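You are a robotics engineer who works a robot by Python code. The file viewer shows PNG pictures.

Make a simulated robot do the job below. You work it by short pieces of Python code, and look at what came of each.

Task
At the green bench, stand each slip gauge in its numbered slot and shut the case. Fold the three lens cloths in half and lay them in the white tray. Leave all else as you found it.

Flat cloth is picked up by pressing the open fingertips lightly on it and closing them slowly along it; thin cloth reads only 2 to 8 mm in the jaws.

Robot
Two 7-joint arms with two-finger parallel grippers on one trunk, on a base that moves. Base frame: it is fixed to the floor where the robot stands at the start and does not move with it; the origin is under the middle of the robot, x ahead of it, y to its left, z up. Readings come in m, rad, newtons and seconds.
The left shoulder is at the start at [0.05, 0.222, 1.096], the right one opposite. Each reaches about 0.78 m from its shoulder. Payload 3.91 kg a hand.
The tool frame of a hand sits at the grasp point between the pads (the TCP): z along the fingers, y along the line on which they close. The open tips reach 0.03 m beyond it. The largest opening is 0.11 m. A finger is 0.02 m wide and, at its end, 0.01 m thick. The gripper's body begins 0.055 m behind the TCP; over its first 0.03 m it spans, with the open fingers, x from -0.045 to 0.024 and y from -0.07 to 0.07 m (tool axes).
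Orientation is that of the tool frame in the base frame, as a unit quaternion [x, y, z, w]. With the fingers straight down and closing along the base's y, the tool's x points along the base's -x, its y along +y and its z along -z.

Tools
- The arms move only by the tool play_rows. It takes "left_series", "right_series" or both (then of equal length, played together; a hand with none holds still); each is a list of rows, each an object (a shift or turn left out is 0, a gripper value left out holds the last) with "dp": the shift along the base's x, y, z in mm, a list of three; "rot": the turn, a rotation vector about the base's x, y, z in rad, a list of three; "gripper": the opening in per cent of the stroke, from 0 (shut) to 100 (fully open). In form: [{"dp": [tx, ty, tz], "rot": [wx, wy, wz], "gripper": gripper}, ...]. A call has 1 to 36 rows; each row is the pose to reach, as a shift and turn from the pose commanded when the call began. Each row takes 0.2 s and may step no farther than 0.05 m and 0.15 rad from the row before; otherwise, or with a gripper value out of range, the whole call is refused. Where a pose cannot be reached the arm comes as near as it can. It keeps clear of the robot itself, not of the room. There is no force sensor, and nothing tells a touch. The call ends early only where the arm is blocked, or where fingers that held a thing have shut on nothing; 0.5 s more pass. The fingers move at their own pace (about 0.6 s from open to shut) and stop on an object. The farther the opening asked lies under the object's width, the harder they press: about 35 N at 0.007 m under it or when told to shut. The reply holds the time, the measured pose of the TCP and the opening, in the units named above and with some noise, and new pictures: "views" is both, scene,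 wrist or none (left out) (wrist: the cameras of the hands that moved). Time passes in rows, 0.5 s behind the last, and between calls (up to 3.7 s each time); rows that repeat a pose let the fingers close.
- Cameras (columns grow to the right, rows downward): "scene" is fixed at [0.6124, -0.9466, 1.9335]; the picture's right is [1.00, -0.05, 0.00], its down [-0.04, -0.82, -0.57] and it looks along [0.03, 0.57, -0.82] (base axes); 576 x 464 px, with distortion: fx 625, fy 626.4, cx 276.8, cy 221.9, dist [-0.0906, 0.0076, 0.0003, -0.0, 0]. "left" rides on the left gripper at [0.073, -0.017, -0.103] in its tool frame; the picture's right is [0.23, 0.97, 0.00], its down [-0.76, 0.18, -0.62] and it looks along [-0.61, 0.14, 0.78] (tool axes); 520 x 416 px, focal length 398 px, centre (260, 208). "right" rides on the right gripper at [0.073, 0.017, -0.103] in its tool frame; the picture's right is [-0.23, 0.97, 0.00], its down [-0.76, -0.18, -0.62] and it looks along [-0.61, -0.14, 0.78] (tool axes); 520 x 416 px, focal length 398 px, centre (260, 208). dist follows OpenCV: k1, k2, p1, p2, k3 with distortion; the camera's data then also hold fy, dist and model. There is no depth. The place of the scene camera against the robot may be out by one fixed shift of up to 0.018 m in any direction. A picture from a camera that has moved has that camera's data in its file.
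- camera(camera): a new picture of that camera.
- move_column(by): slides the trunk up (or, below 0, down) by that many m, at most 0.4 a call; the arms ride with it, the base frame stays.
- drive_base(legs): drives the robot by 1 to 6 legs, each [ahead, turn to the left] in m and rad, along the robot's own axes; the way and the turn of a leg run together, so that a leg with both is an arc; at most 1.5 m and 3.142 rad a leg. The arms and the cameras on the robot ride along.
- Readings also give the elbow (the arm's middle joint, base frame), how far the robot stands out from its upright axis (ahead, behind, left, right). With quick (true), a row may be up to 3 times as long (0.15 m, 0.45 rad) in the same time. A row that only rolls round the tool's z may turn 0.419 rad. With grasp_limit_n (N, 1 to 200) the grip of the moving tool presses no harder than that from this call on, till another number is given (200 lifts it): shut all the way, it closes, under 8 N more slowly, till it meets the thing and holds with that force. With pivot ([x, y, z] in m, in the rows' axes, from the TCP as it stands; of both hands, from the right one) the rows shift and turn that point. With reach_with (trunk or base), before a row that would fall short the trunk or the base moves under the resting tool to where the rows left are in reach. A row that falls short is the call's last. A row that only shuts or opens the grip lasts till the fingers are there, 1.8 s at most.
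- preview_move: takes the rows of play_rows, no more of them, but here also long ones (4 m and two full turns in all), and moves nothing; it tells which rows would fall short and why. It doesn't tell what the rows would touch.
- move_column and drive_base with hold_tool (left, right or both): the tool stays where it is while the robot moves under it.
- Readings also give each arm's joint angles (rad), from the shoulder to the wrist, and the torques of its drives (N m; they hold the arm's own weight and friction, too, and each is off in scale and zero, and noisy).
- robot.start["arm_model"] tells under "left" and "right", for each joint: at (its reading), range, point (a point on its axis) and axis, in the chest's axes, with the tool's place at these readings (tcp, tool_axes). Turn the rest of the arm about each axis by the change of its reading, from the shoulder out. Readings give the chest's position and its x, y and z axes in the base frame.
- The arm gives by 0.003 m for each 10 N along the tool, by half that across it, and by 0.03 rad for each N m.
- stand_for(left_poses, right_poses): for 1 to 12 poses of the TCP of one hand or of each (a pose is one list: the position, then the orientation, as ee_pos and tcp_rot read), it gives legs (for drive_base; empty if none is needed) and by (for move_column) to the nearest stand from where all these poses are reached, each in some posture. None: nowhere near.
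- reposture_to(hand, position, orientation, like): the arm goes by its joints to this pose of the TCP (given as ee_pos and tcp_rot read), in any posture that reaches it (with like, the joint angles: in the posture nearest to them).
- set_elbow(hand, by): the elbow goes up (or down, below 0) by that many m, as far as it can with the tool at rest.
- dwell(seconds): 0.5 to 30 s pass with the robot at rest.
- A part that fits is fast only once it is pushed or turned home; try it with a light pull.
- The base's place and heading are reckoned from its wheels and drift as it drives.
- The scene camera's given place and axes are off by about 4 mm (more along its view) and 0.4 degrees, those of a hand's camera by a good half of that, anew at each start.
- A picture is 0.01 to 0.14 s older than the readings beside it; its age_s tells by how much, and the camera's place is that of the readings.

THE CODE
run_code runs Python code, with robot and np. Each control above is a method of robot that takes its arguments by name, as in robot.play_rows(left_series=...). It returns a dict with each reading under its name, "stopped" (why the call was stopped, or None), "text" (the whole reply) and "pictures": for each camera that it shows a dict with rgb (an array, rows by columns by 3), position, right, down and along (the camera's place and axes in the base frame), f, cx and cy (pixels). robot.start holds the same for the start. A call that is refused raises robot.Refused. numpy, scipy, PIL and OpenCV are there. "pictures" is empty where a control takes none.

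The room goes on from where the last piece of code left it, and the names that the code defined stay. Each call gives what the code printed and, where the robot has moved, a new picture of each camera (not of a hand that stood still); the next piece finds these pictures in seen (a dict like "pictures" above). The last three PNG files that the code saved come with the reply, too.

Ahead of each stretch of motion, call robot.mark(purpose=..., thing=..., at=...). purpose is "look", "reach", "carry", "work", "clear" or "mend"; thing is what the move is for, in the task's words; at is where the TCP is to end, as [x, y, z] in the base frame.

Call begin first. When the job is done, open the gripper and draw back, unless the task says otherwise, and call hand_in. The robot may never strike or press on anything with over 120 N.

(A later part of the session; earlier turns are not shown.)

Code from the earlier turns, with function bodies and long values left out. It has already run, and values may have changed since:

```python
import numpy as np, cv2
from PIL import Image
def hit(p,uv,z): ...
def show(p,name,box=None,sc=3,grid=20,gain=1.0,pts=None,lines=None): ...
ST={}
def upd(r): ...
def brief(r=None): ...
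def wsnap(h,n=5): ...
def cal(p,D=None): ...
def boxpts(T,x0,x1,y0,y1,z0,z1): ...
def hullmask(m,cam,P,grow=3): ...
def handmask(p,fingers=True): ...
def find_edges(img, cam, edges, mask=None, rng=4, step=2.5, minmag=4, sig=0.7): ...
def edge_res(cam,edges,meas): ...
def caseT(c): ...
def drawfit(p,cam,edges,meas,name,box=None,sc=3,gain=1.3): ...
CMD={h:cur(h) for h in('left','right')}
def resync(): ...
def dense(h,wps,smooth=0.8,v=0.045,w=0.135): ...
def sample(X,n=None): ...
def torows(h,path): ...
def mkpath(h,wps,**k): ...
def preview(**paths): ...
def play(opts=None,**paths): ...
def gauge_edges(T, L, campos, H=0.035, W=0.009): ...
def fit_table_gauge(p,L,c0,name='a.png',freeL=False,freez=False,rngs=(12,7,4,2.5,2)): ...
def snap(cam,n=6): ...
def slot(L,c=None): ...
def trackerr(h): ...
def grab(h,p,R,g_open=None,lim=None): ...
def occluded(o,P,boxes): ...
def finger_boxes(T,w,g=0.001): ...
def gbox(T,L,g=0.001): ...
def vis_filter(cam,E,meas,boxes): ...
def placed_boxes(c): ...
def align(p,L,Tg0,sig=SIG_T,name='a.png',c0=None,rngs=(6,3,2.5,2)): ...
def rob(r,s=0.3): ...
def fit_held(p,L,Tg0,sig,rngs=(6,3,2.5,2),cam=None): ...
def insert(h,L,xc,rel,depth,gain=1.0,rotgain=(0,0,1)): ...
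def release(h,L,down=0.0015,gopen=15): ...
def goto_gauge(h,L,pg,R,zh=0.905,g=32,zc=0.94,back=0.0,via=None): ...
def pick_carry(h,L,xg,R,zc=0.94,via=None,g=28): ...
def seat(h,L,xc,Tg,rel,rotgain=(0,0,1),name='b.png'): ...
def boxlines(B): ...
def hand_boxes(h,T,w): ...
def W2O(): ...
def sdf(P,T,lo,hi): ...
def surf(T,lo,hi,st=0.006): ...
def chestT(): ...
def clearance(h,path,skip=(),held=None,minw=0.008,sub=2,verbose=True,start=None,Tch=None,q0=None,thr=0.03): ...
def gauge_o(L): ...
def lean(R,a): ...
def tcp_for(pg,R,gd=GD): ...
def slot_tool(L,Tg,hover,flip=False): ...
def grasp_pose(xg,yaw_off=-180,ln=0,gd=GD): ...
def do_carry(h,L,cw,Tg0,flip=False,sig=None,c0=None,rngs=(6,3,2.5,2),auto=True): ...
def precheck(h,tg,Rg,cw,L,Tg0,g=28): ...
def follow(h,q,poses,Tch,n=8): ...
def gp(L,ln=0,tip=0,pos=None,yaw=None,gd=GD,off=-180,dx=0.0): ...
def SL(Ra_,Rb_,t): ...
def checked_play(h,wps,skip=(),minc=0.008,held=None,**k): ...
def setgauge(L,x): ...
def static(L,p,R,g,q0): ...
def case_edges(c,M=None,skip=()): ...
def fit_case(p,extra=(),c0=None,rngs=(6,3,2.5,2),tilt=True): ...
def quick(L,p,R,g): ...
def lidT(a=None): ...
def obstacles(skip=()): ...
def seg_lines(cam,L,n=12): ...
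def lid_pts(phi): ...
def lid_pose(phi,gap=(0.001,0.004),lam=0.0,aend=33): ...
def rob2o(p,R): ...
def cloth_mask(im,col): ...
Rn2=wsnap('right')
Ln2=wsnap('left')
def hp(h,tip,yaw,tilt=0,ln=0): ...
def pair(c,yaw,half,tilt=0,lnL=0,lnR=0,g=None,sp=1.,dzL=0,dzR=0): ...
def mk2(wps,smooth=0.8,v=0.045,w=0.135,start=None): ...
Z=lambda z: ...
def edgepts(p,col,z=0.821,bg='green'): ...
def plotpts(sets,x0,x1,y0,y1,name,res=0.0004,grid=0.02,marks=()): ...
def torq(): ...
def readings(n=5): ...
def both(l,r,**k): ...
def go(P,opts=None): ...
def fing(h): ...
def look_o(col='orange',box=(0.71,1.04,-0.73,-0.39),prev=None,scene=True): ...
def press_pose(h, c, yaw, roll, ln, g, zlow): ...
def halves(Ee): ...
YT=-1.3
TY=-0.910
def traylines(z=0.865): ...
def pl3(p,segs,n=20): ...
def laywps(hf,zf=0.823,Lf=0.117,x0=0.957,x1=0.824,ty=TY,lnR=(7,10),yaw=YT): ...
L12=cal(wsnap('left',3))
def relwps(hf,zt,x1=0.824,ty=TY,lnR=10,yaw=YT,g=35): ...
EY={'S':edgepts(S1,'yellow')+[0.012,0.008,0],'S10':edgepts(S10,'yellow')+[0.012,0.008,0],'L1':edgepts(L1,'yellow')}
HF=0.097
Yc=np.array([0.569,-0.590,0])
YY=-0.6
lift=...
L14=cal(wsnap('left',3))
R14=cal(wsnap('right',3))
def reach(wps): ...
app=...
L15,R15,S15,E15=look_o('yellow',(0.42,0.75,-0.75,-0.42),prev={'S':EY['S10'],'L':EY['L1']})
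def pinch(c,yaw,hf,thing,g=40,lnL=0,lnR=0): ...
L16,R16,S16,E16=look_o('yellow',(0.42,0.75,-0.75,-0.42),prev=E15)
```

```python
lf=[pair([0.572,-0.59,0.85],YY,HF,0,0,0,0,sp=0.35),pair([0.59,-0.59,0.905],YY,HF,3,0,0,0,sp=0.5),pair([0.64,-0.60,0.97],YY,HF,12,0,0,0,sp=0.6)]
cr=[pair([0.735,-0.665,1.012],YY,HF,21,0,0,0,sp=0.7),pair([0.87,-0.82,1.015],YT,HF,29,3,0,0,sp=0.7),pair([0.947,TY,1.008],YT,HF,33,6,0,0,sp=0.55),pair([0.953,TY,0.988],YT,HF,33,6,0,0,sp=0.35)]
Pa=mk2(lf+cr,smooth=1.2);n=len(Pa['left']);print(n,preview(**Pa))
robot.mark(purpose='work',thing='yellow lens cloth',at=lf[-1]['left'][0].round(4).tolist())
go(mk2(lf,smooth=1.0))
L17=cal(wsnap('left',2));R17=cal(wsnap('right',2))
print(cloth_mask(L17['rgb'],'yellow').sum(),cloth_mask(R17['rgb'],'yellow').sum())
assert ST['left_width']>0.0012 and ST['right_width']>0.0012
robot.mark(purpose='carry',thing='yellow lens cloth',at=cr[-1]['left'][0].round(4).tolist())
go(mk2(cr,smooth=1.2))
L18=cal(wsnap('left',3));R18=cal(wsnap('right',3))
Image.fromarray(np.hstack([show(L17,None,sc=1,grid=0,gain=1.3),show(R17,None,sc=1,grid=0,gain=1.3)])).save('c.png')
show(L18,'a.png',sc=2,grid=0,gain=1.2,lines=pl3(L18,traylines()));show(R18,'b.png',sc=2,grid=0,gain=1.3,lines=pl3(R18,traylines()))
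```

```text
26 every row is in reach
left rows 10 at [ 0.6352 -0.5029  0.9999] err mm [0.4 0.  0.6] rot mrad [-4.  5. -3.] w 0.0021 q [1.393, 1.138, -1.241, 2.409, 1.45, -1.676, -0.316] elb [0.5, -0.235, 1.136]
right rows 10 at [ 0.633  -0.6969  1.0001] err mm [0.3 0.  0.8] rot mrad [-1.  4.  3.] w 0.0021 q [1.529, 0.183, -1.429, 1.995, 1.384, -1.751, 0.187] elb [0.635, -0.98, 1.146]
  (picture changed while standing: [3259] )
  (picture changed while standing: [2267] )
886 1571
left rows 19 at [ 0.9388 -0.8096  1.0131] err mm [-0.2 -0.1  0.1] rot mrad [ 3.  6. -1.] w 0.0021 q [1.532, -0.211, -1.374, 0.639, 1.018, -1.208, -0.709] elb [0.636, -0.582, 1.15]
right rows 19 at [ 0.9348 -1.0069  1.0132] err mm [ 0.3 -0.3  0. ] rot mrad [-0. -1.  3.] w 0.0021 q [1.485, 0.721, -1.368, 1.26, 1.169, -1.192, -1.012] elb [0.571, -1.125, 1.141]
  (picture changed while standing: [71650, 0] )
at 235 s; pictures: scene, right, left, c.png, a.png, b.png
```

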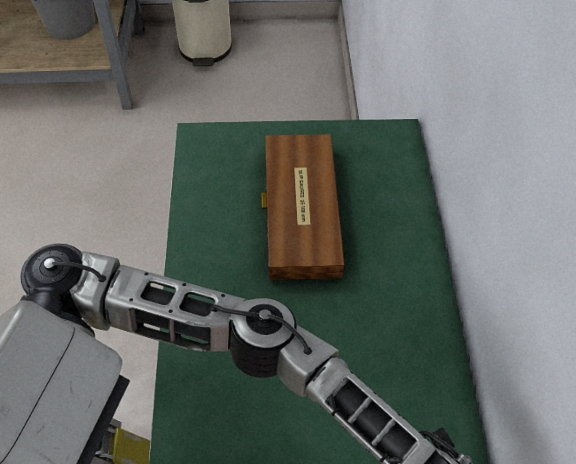

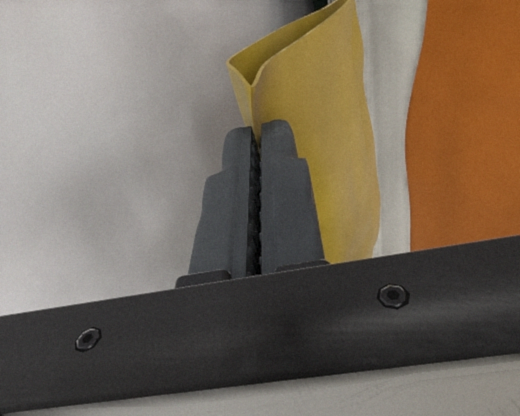

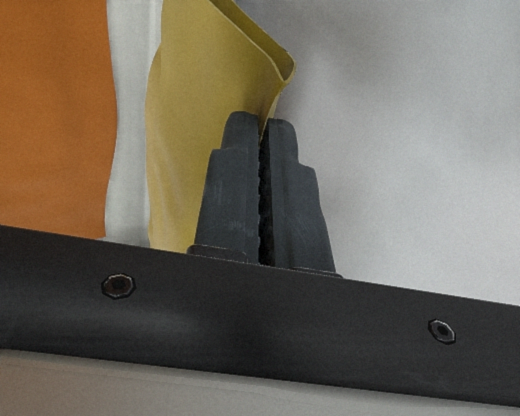

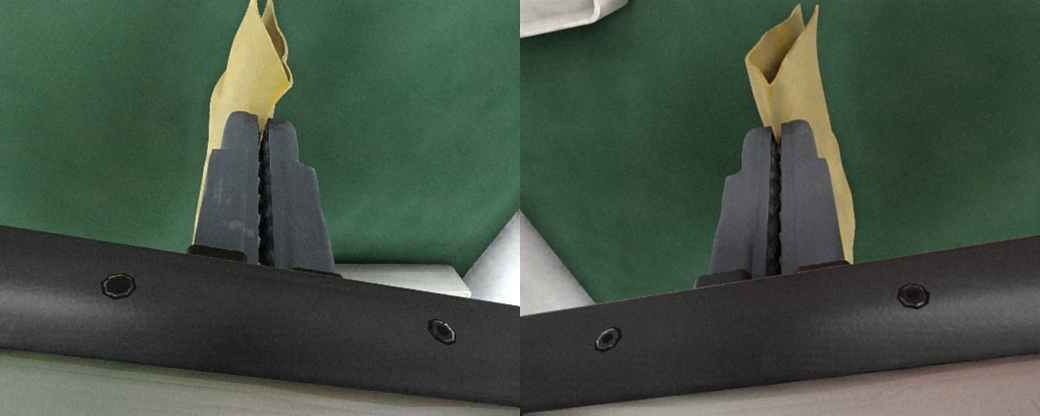

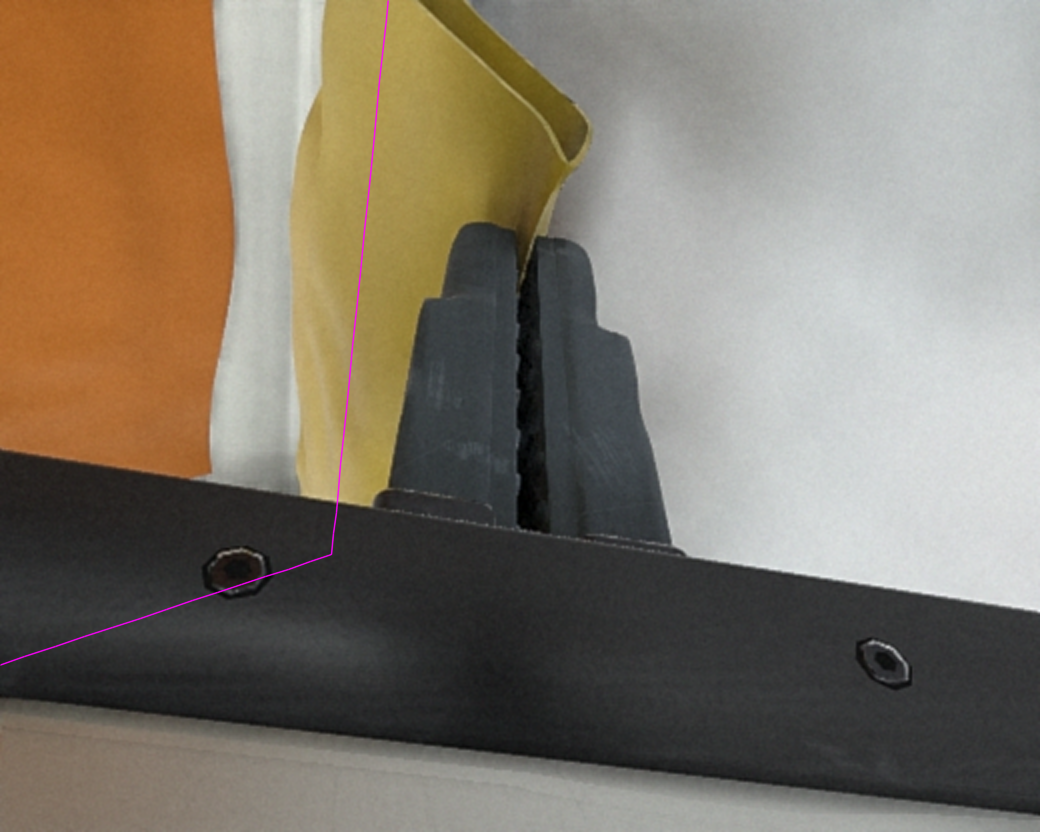

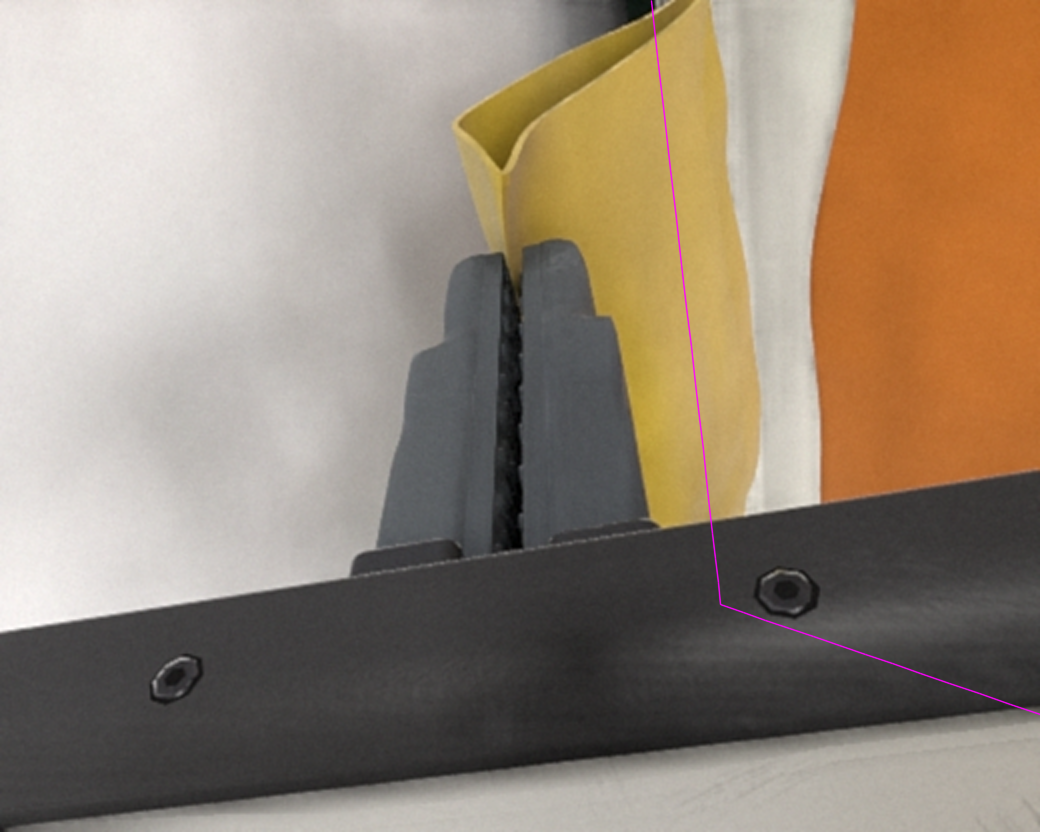

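```python
def laywps2(hf,zf,zend,Lf=0.119,x0=0.959,x1=0.820,ty=TY,yaw=YT):
    z=0.823+Lf;dz=zf-0.823
    return [pair([x0,ty,z+0.012],yaw,hf,33,6,0,0,sp=0.35),pair([x0-0.010,ty,z+0.001],yaw,hf,33,6,0,0,sp=0.35),
            pair([x0-0.070,ty,z-0.031+dz],yaw,hf,30,3,0,0,sp=0.35),pair([x1+0.006,ty,zend+0.012],yaw,hf,25,0,0,0,sp=0.33),pair([x1,ty,zend],yaw,hf,25,0,0,0,sp=0.2)]
wps=laywps2(HF,0.827,0.839)
go(mk2(wps))
L19=cal(wsnap('left',3));R19=cal(wsnap('right',3))
show(L19,'a.png',sc=2,grid=20,gain=1.2);show(R19,'b.png',sc=2,grid=20,gain=1.3)
```

```text
left rows 16 at [ 0.8093 -0.812   0.8667] err mm [-0.2  0.7  0.5] rot mrad [-2.  2. -2.] w 0.0021 q [1.278, -0.063, -1.567, 1.196, 0.867, -1.367, -0.236] elb [0.634, -0.539, 1.069]
right rows 16 at [ 0.8057 -1.0063  0.8664] err mm [0.6 0.4 0.2] rot mrad [2. 0. 1.] w 0.0021 q [1.216, 0.99, -1.487, 1.738, 1.011, -1.089, -0.707] elb [0.502, -1.179, 1.094]
at 238 s; pictures: scene, right, left, a.png, b.png
```

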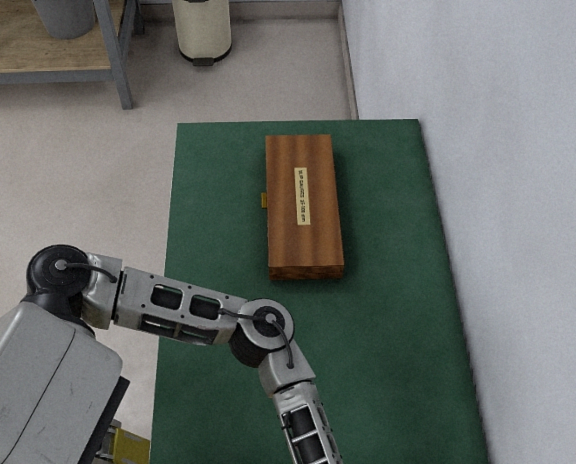

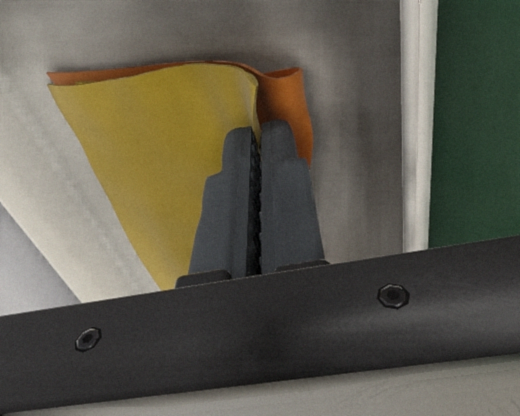

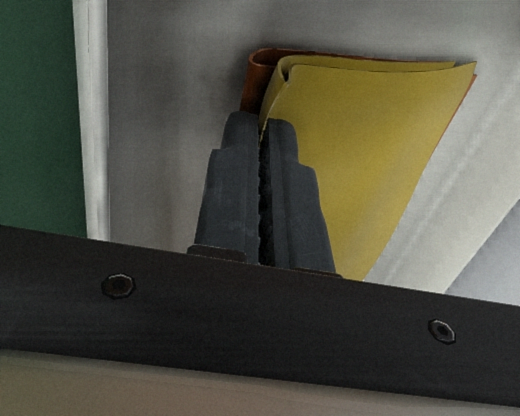

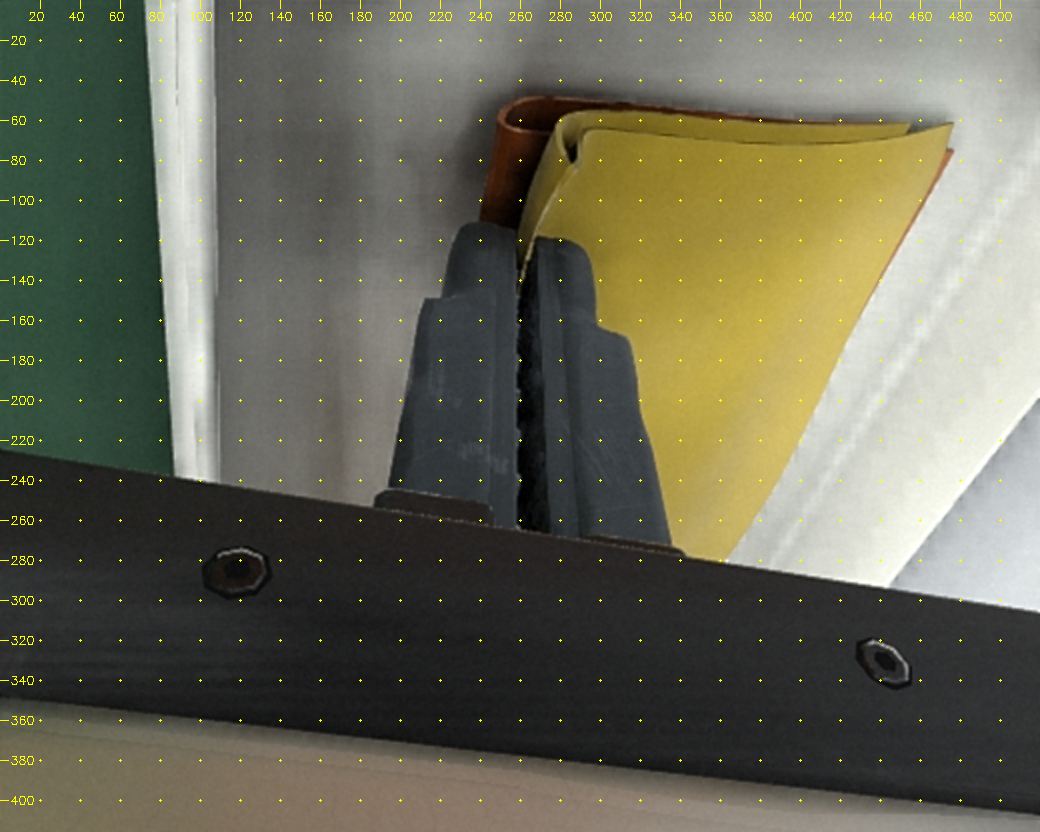

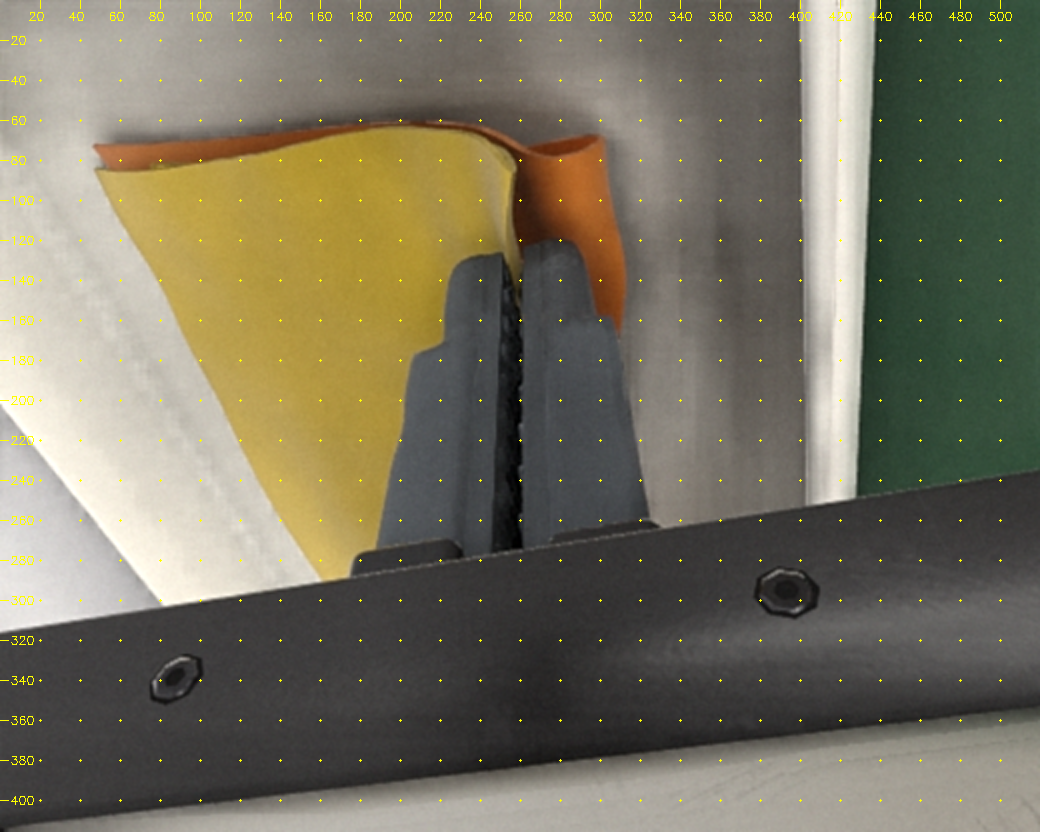

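```python
wps=relwps(HF,0.839,x1=0.820,lnR=0,g=40)
wps[-1]=pair([0.775,TY,0.94],YT,HF,15,0,0,40,sp=0.6)
robot.mark(purpose='clear',thing='yellow lens cloth',at=wps[-1]['left'][0].round(4).tolist())
go(mk2(wps,smooth=0.5))
L20=cal(wsnap('left',4));R20=cal(wsnap('right',4))
show(L20,'a.png',sc=2,grid=20,gain=1.2);show(R20,'b.png',sc=2,grid=20,gain=1.3)
EP={k:edgepts(p,'pink') for k,p in dict(L=L20,R=R20,L14=L14,R14=R14,R17=R17,L17=L17,Ln=Ln2,Rn=Rn2).items()}
plotpts([(EP['L'],(0,160,0)),(EP['R'],(0,0,255)),(EP['L14'],(0,200,200)),(EP['R14'],(200,0,200))],0.42,0.76,-1.08,-0.74,'c.png')
```

```text
left rows 10 at [ 0.7693 -0.812   0.9695] err mm [-0.1  0.8  0.5] rot mrad [-1. -2.  5.] w 0.0437 q [1.426, -0.049, -1.398, 1.321, 1.127, -1.646, -0.244] elb [0.644, -0.535, 1.117]
right rows 10 at [ 0.7653 -1.0063  0.9696] err mm [0.3 0.5 0.6] rot mrad [ 1. -3.  3.] w 0.0441 q [1.431, 1.058, -1.407, 1.861, 1.328, -1.443, -0.773] elb [0.495, -1.191, 1.137]
at 241 s; pictures: scene, right, left, a.png, b.png, c.png
```

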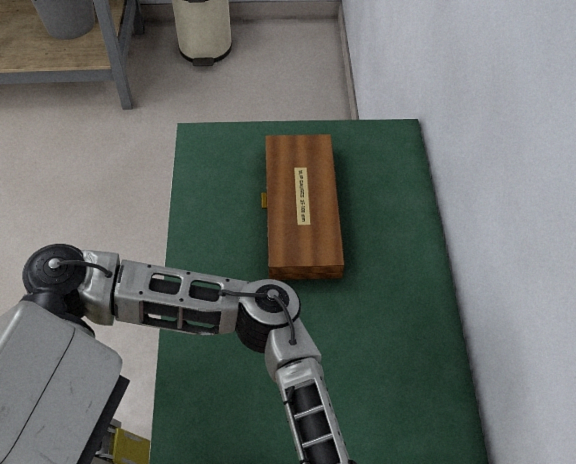

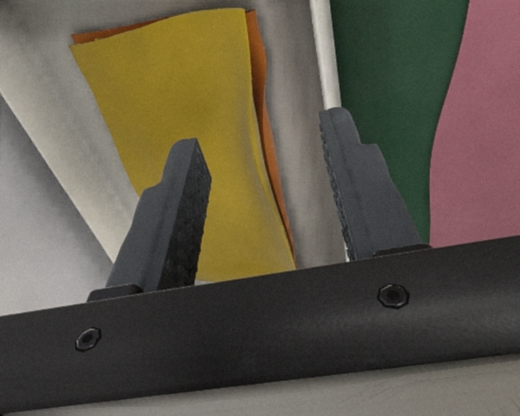

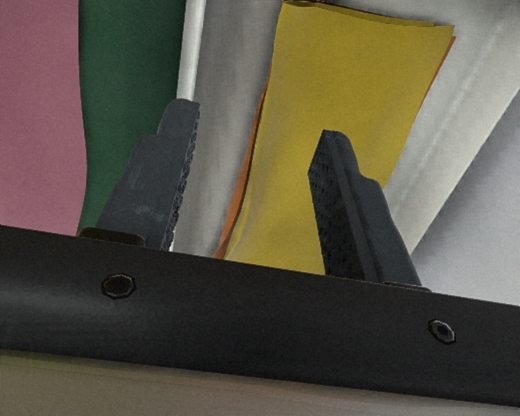

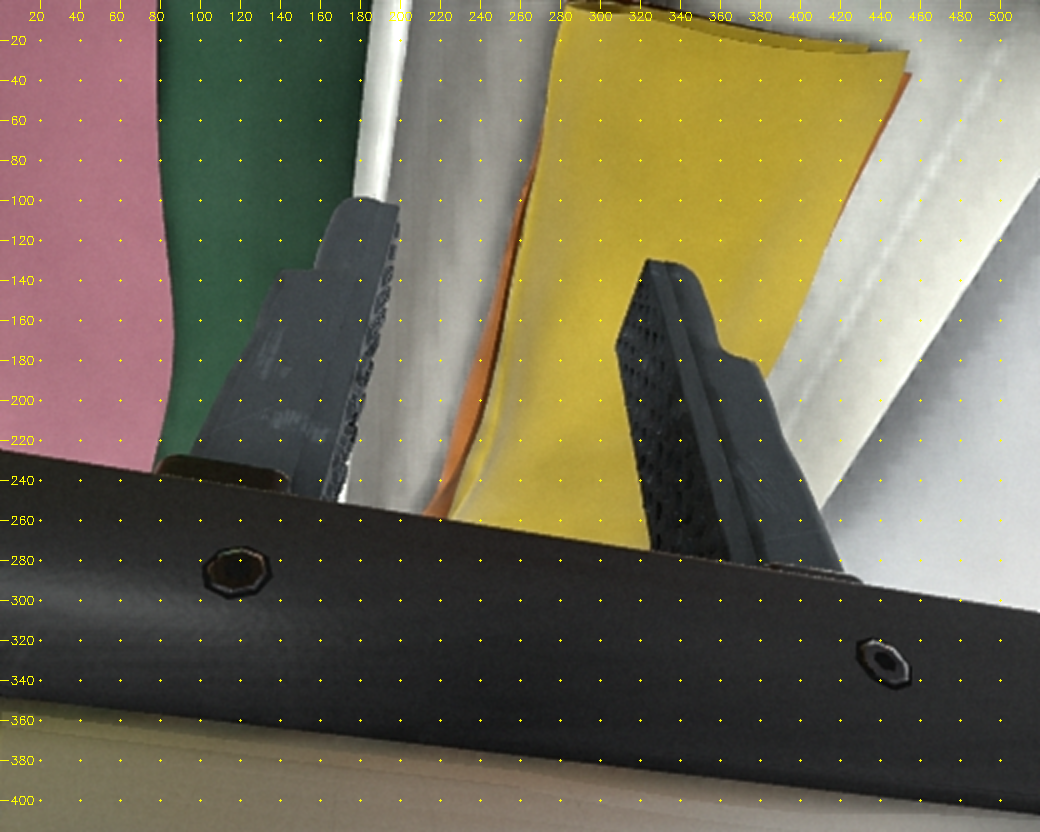

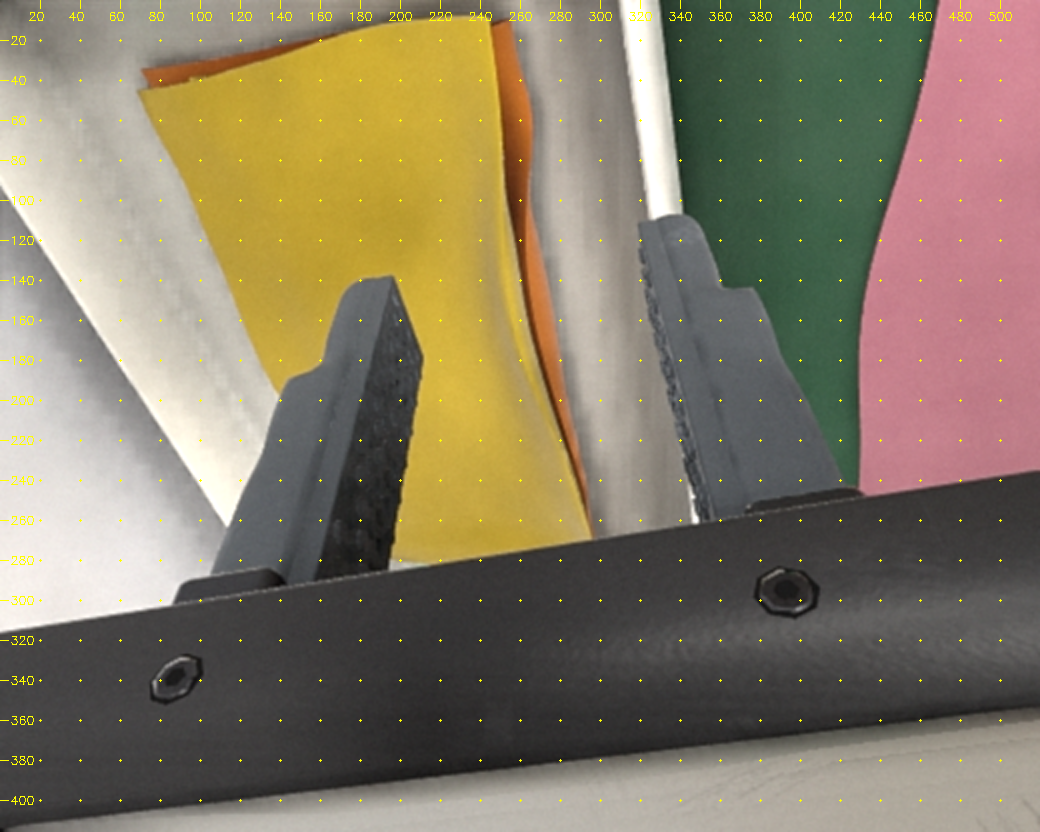

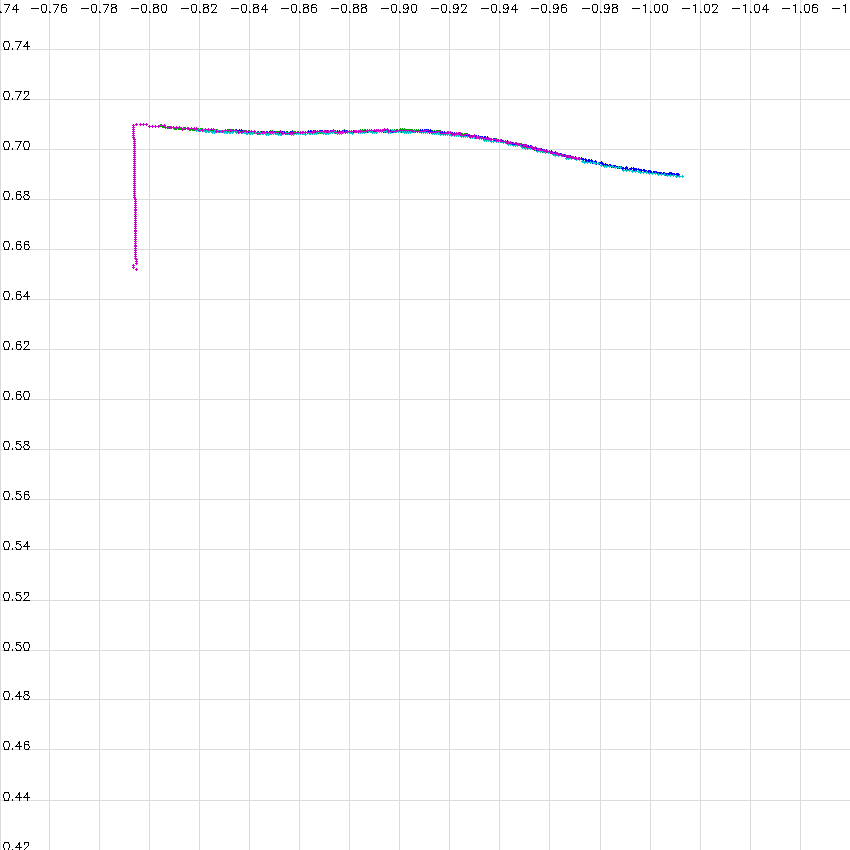

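```python
print('yellow corners L',hit(L20,np.array([[454.,25],[435,22]]),0.83).round(4),'R',hit(R20,np.array([[69.,45],[95,39]]),0.83).round(4))
Pc=np.array([0.564,-0.912,0]);YP=-4.3
app=[pair([0.63,-0.912,0.912],-3.5,HF,4,0,0,40,sp=0.9),pair(Pc+Z(0.874),YP,HF,0,0,0,40,sp=0.7)]
lfp=[pair(Pc+Z(0.82),YP,HF,0),pair([0.585,-0.912,0.905],YP,HF,3),pair([0.63,-0.912,0.975],-3.5,HF,12),pair([0.72,-0.911,1.015],-2.5,HF,20)]
reach(app+lfp)
robot.mark(purpose='reach',thing='pink lens cloth',at=app[-1]['left'][0].round(4).tolist())
go(mk2(app))
L21,R21,_,E21=look_o('pink',(0.42,0.76,-1.08,-0.74),prev={k:EP[k] for k in('L','R','R14','L14')},scene=False)
show(L21,'b.png',sc=2,grid=20,gain=1.2);show(R21,'c.png',sc=2,grid=20,gain=1.3)
```

```text
yellow corners L [[ 0.9369 -0.7826  0.83  ]
 [ 0.9214 -0.7829  0.83  ]] R [[ 0.9365 -1.0327  0.83  ]
 [ 0.9137 -1.0329  0.83  ]]
left [ 0.634 -0.815  0.942] d 0.420 err 0.0000 mg 0.23 [ 1.29 -0.04 -1.4   1.68  1.24 -1.78  0.05] [ 0.64 -0.53  1.08]
left [ 0.571 -0.815  0.904] d 0.395 err 0.0000 mg 0.23 [ 1.19 -0.05 -1.48  1.8   1.22 -1.76  0.18] [ 0.63 -0.54  1.05]
left [ 0.571 -0.815  0.85 ] d 0.407 err 0.0000 mg 0.26 [ 1.11 -0.04 -1.58  1.74  1.12 -1.66  0.14] [ 0.62 -0.53  1.02]
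left [ 0.591 -0.815  0.935] d 0.396 err 0.0000 mg 0.21 [ 1.26 -0.05 -1.43  1.8   1.24 -1.8   0.17] [ 0.63 -0.54  1.07]
left [ 0.63  -0.815  1.004] d 0.400 err 0.0000 mg 0.13 [ 1.41 -0.06 -1.33  1.78  1.25 -1.88  0.14] [ 0.64 -0.54  1.11]
left [ 0.714 -0.814  1.043] d 0.441 err 0.0000 mg 0.13 [ 1.53 -0.04 -1.31  1.58  1.17 -1.82 -0.07] [ 0.65 -0.53  1.15]
right [ 0.622 -1.009  0.942] d 0.279 err 0.0000 mg 0.23 [ 1.36  1.34 -1.44  2.29  1.43 -1.51 -0.59] [ 0.42 -1.22  1.14]
right [ 0.557 -1.009  0.904] d 0.237 err 0.0000 mg 0.07 [ 1.25  1.47 -1.53  2.45  1.34 -1.42 -0.53] [ 0.38 -1.23  1.14]
right [ 0.557 -1.009  0.85 ] d 0.256 err 0.0000 mg 0.07 [ 1.14  1.41 -1.63  2.37  1.16 -1.29 -0.5 ] [ 0.39 -1.23  1.13]
right [ 0.576 -1.009  0.935] d 0.239 err 0.0000 mg 0.07 [ 1.33  1.45 -1.46  2.44  1.41 -1.48 -0.53] [ 0.38 -1.23  1.15]
right [ 0.618 -1.008  1.004] d 0.250 err 0.0000 mg 0.08 [ 1.48  1.41 -1.33  2.4   1.5  -1.57 -0.56] [ 0.4  -1.23  1.16]
right [ 0.706 -1.007  1.043] d 0.315 err 0.0000 mg 0.15 [ 1.54  1.22 -1.3   2.15  1.42 -1.57 -0.65] [ 0.45 -1.21  1.16]
left rows 8 at [ 0.5711 -0.8147  0.9042] err mm [-0.2  0.6  0.2] rot mrad [ 0.  3. -3.] w 0.0437 q [1.258, -0.047, -1.532, 1.803, 1.279, -1.691, 0.206] elb [0.633, -0.534, 1.065]
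right rows 8 at [ 0.5562 -1.0084  0.9041] err mm [-0.5  0.3  0.1] rot mrad [ 3. -0.  3.] w 0.0441 q [1.222, 1.47, -1.494, 2.449, 1.339, -1.424, -0.531] elb [0.379, -1.232, 1.14]
at 243 s; pictures: scene, right, left, a.png, b.png, c.png
```

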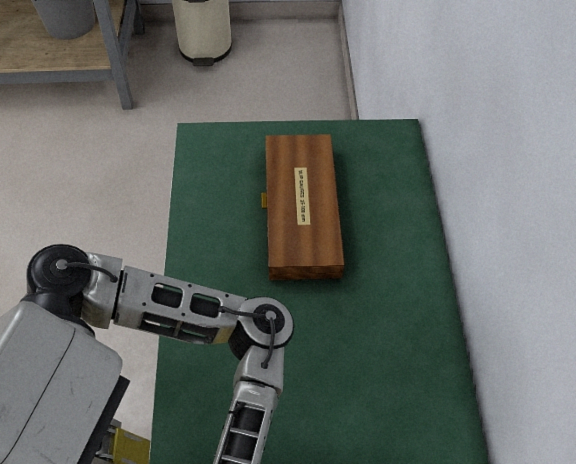

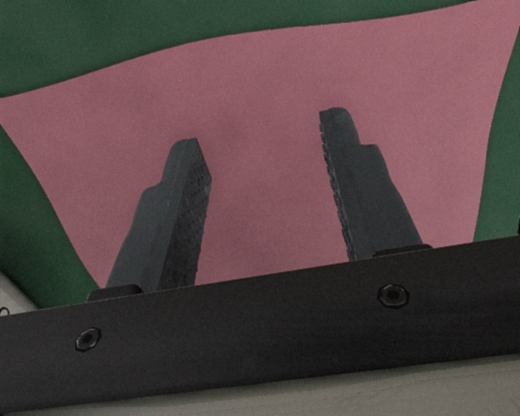

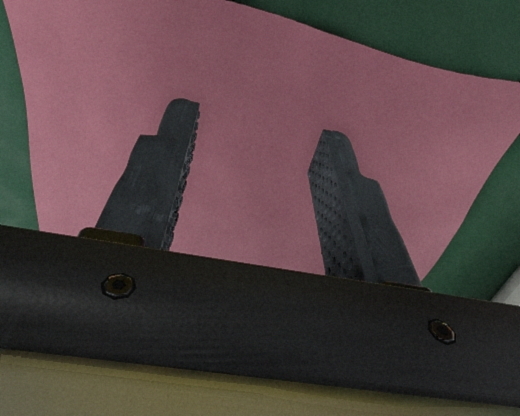

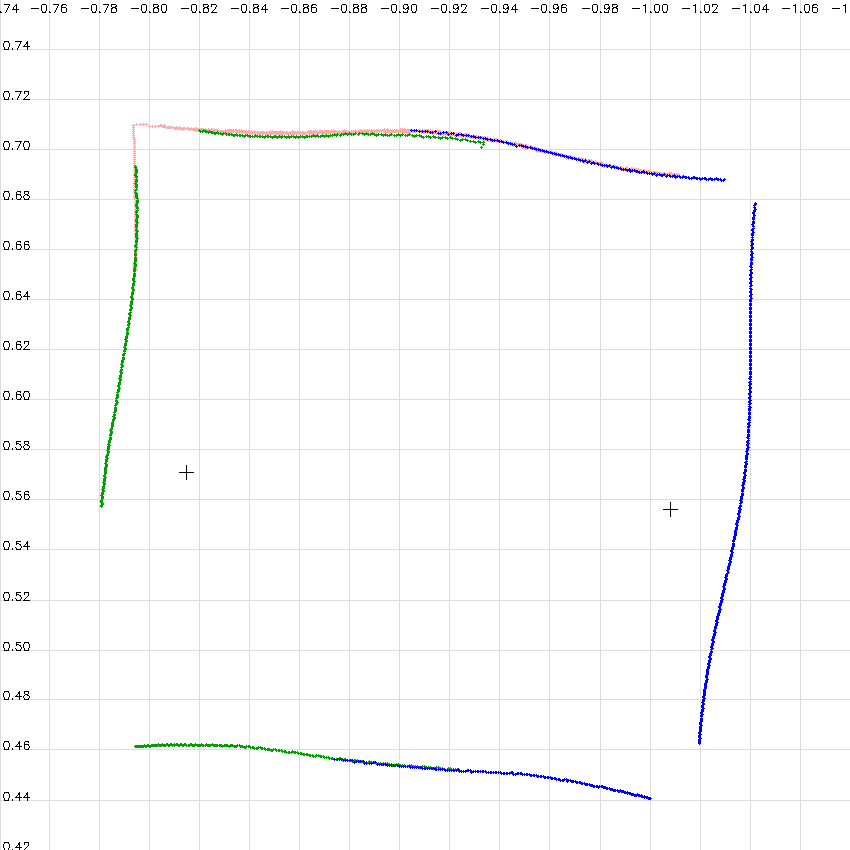

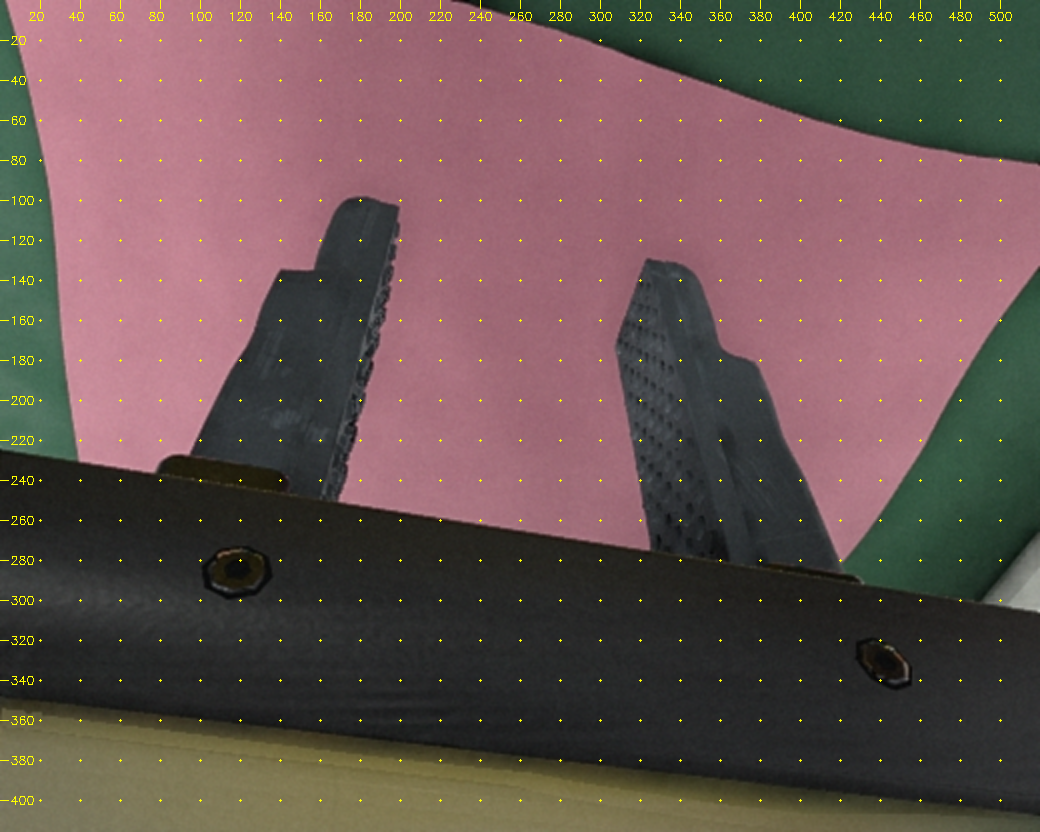

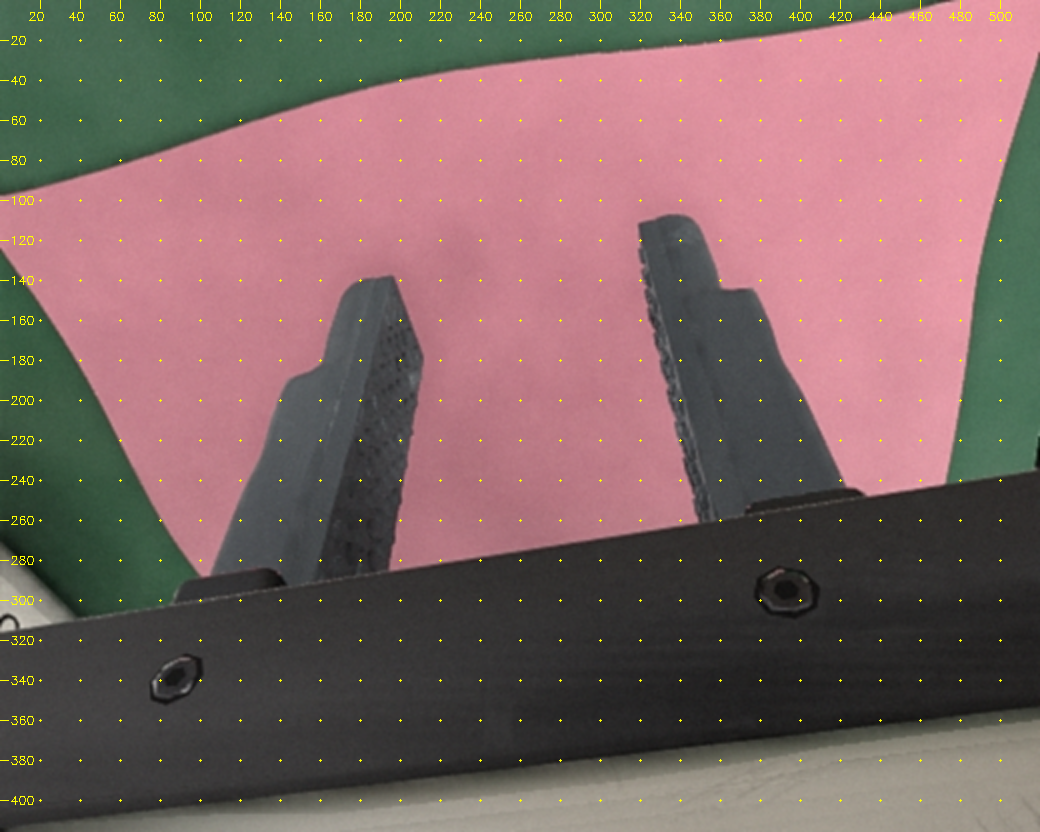

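```python
Pc=np.array([0.5635,-0.909,0]);YP=-5.5
ok=pinch(Pc,YP,HF,'pink lens cloth')
L22,R22,_,E22=look_o('pink',(0.42,0.76,-1.08,-0.74),prev=E21,scene=False)
show(L22,'b.png',sc=2,grid=0,gain=1.2);show(R22,'c.png',sc=2,grid=0,gain=1.3)
```

```text
left rows 6 at [ 0.5726 -0.8124  0.8513] err mm [-0.2  0.   2.2] rot mrad [0. 0. 4.] w 0.0437 q [1.178, -0.028, -1.63, 1.751, 1.178, -1.597, 0.15] elb [0.625, -0.529, 1.041]
right rows 6 at [ 0.5549 -1.0058  0.8518] err mm [ 0.7 -0.2  2.7] rot mrad [0. 0. 4.] w 0.0441 q [1.093, 1.408, -1.578, 2.384, 1.161, -1.306, -0.473] elb [0.392, -1.229, 1.125]
{'left': np.float64(0.0021999999999998687), 'right': np.float64(0.0026999999999999247)} [[ 0.5498 -0.8003  0.8213]
 [ 0.5973 -0.8046  0.8213]] [[ 0.53   -1.0135  0.8218]
 [ 0.5779 -1.018   0.8218]]
left rows 8 at [ 0.5728 -0.8125  0.8513] err mm [ 0.  -0.1  2.2] rot mrad [-3.  3. -0.] w 0.0021 q [1.176, -0.026, -1.627, 1.752, 1.18, -1.593, 0.145] elb [0.625, -0.528, 1.041]
right rows 8 at [ 0.554  -1.0049  0.8518] err mm [-0.2  0.7  2.7] rot mrad [-0. -3.  5.] w 0.0021 q [1.089, 1.408, -1.576, 2.391, 1.154, -1.306, -0.469] elb [0.392, -1.229, 1.124]
  (picture changed while standing: [129, 0, 0] )
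at 248 s; pictures: scene, right, left, a.png, b.png, c.png
```

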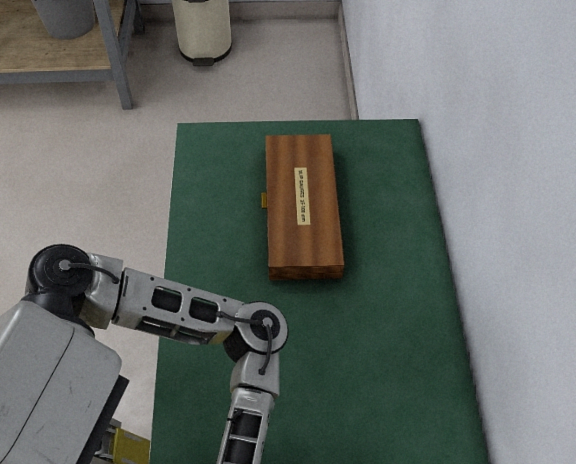

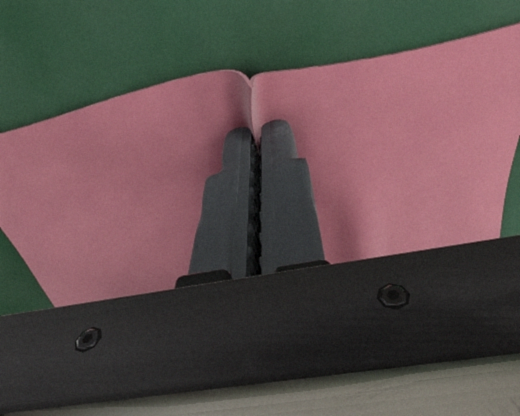

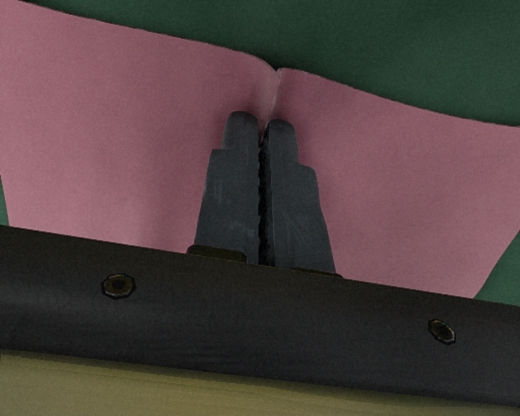

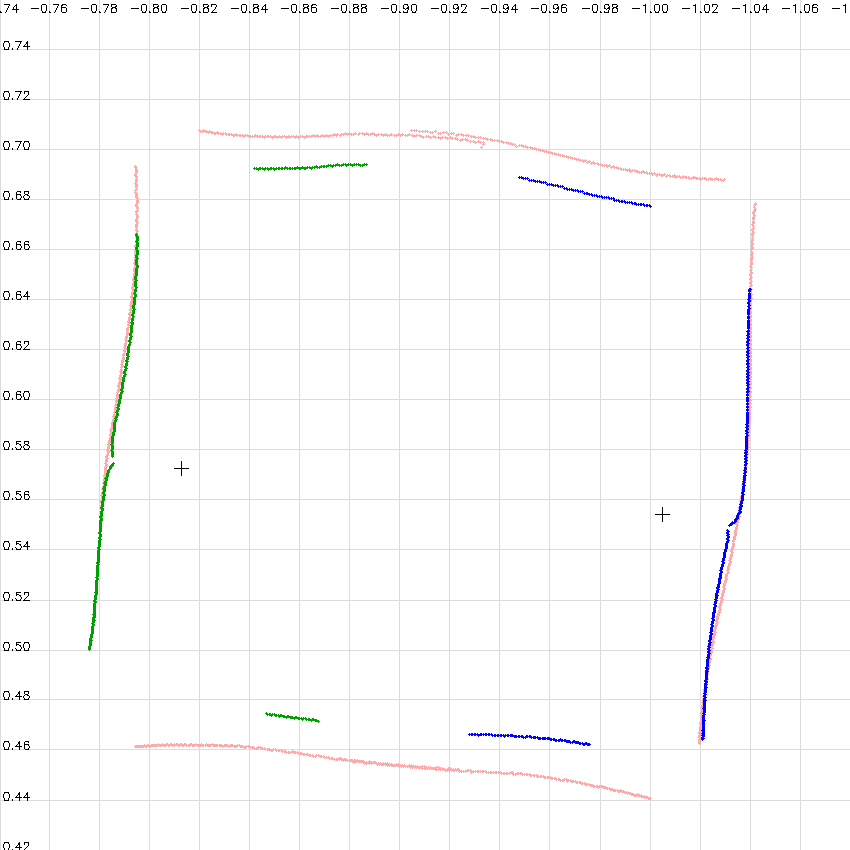

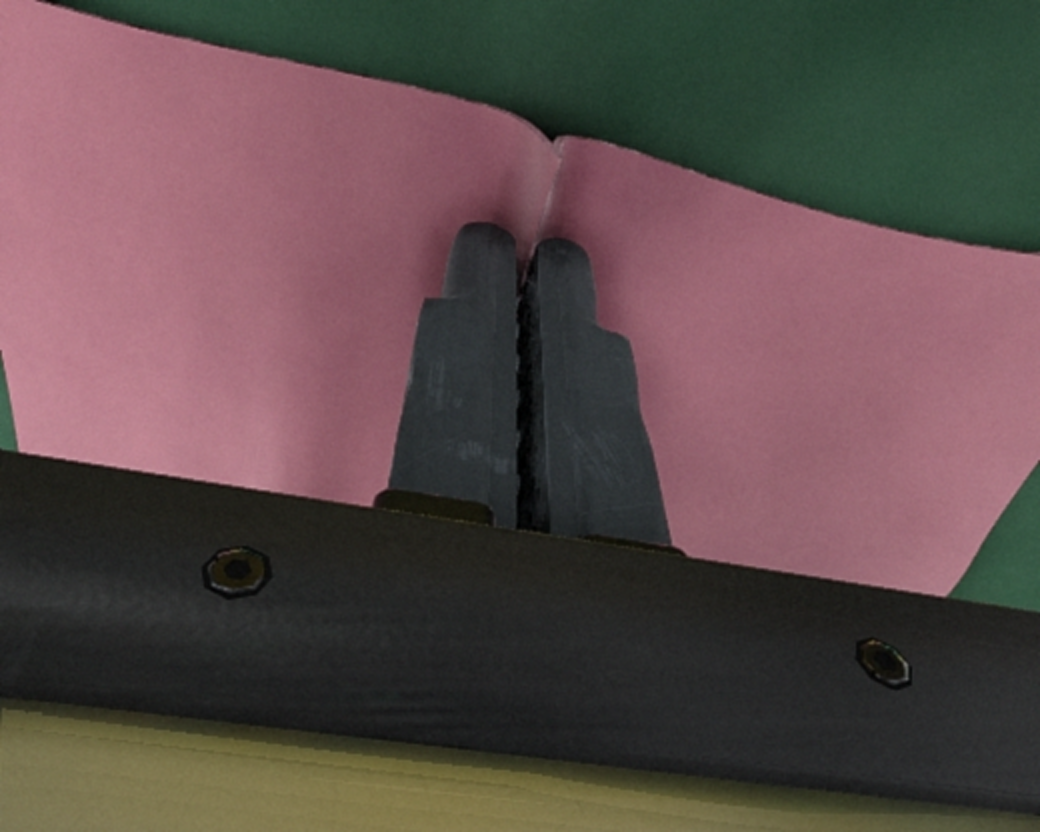

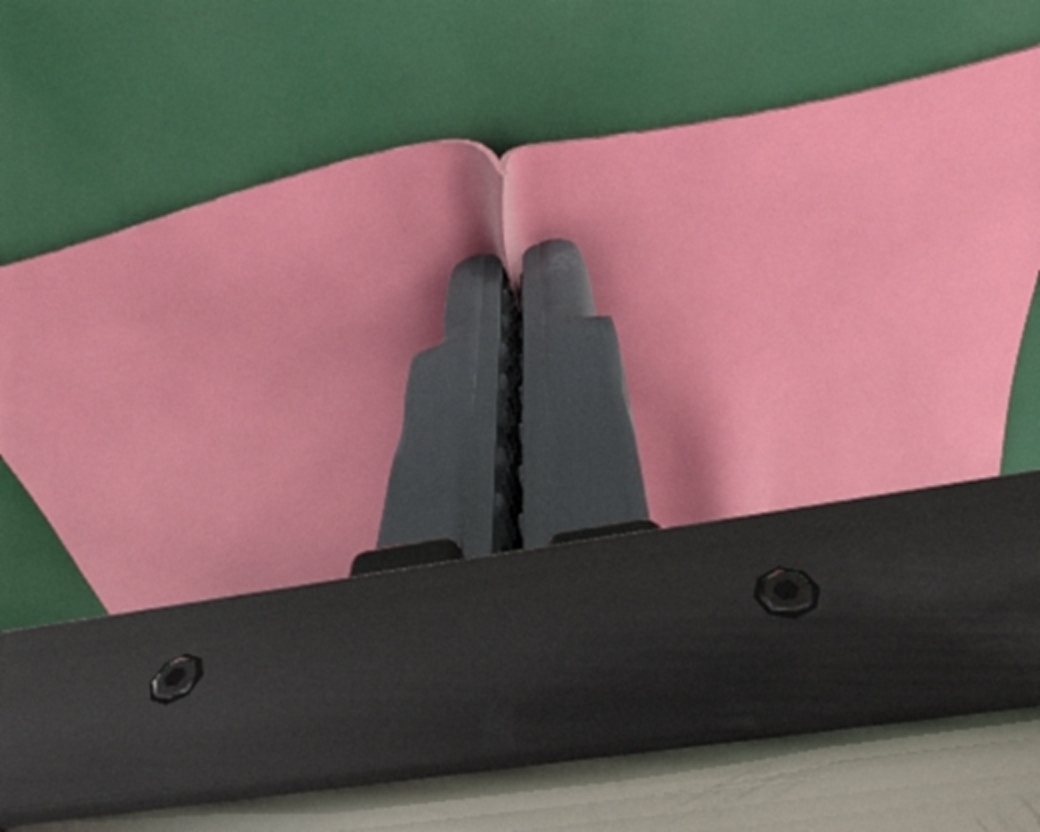

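```python
lf=[pair([0.566,-0.909,0.85],YP,HF,0,0,0,0,sp=0.35),pair([0.583,-0.909,0.905],-5,HF,3,0,0,0,sp=0.5),pair([0.63,-0.909,0.975],-4,HF,12,0,0,0,sp=0.6)]
cr=[pair([0.72,-0.91,1.015],-2.5,HF,20,0,0,0,sp=0.7),pair([0.86,TY,1.017],YT,HF,29,3,0,0,sp=0.7),pair([0.945,TY,1.008],YT,HF,33,6,0,0,sp=0.55),pair([0.953,TY,0.988],YT,HF,33,6,0,0,sp=0.35)]
print(preview(**mk2(lf+cr,smooth=1.2)))
robot.mark(purpose='work',thing='pink lens cloth',at=lf[-1]['left'][0].round(4).tolist())
go(mk2(lf,smooth=1.0))
assert ST['left_width']>0.0012 and ST['right_width']>0.0012
robot.mark(purpose='carry',thing='pink lens cloth',at=cr[-1]['left'][0].round(4).tolist())
go(mk2(cr,smooth=1.2))
L23=cal(wsnap('left',3));R23=cal(wsnap('right',3))
show(L23,'a.png',sc=2,grid=0,gain=1.2,lines=pl3(L23,traylines()));show(R23,'b.png',sc=2,grid=0,gain=1.3,lines=pl3(R23,traylines()))
```

```text
every row is in reach
left rows 10 at [ 0.6302 -0.8117  1.0048] err mm [-0.3  0.1  0.5] rot mrad [2. 2. 2.] w 0.0021 q [1.59, -0.024, -1.473, 1.784, 1.405, -1.703, 0.176] elb [0.648, -0.528, 1.164]
right rows 10 at [ 0.6177 -1.0053  1.0048] err mm [0.7 0.  0.5] rot mrad [4. 2. 5.] w 0.0021 q [1.473, 1.398, -1.316, 2.396, 1.501, -1.581, -0.539] elb [0.402, -1.229, 1.154]
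left rows 15 at [ 0.9389 -0.8095  1.0138] err mm [-0.1  0.   0.8] rot mrad [ 4.  4. -1.] w 0.0021 q [1.573, -0.206, -1.477, 0.641, 1.122, -1.178, -0.691] elb [0.637, -0.581, 1.158]
right rows 15 at [ 0.9342 -1.0069  1.013 ] err mm [-0.3 -0.3 -0.2] rot mrad [ 3. -0.  3.] w 0.0021 q [1.471, 0.719, -1.34, 1.264, 1.157, -1.204, -1.014] elb [0.57, -1.125, 1.136]
  (picture changed while standing: [795, 10826] )
  (picture changed while standing: [1116, 62633] )
at 256 s; pictures: scene, right, left, a.png, b.png
```

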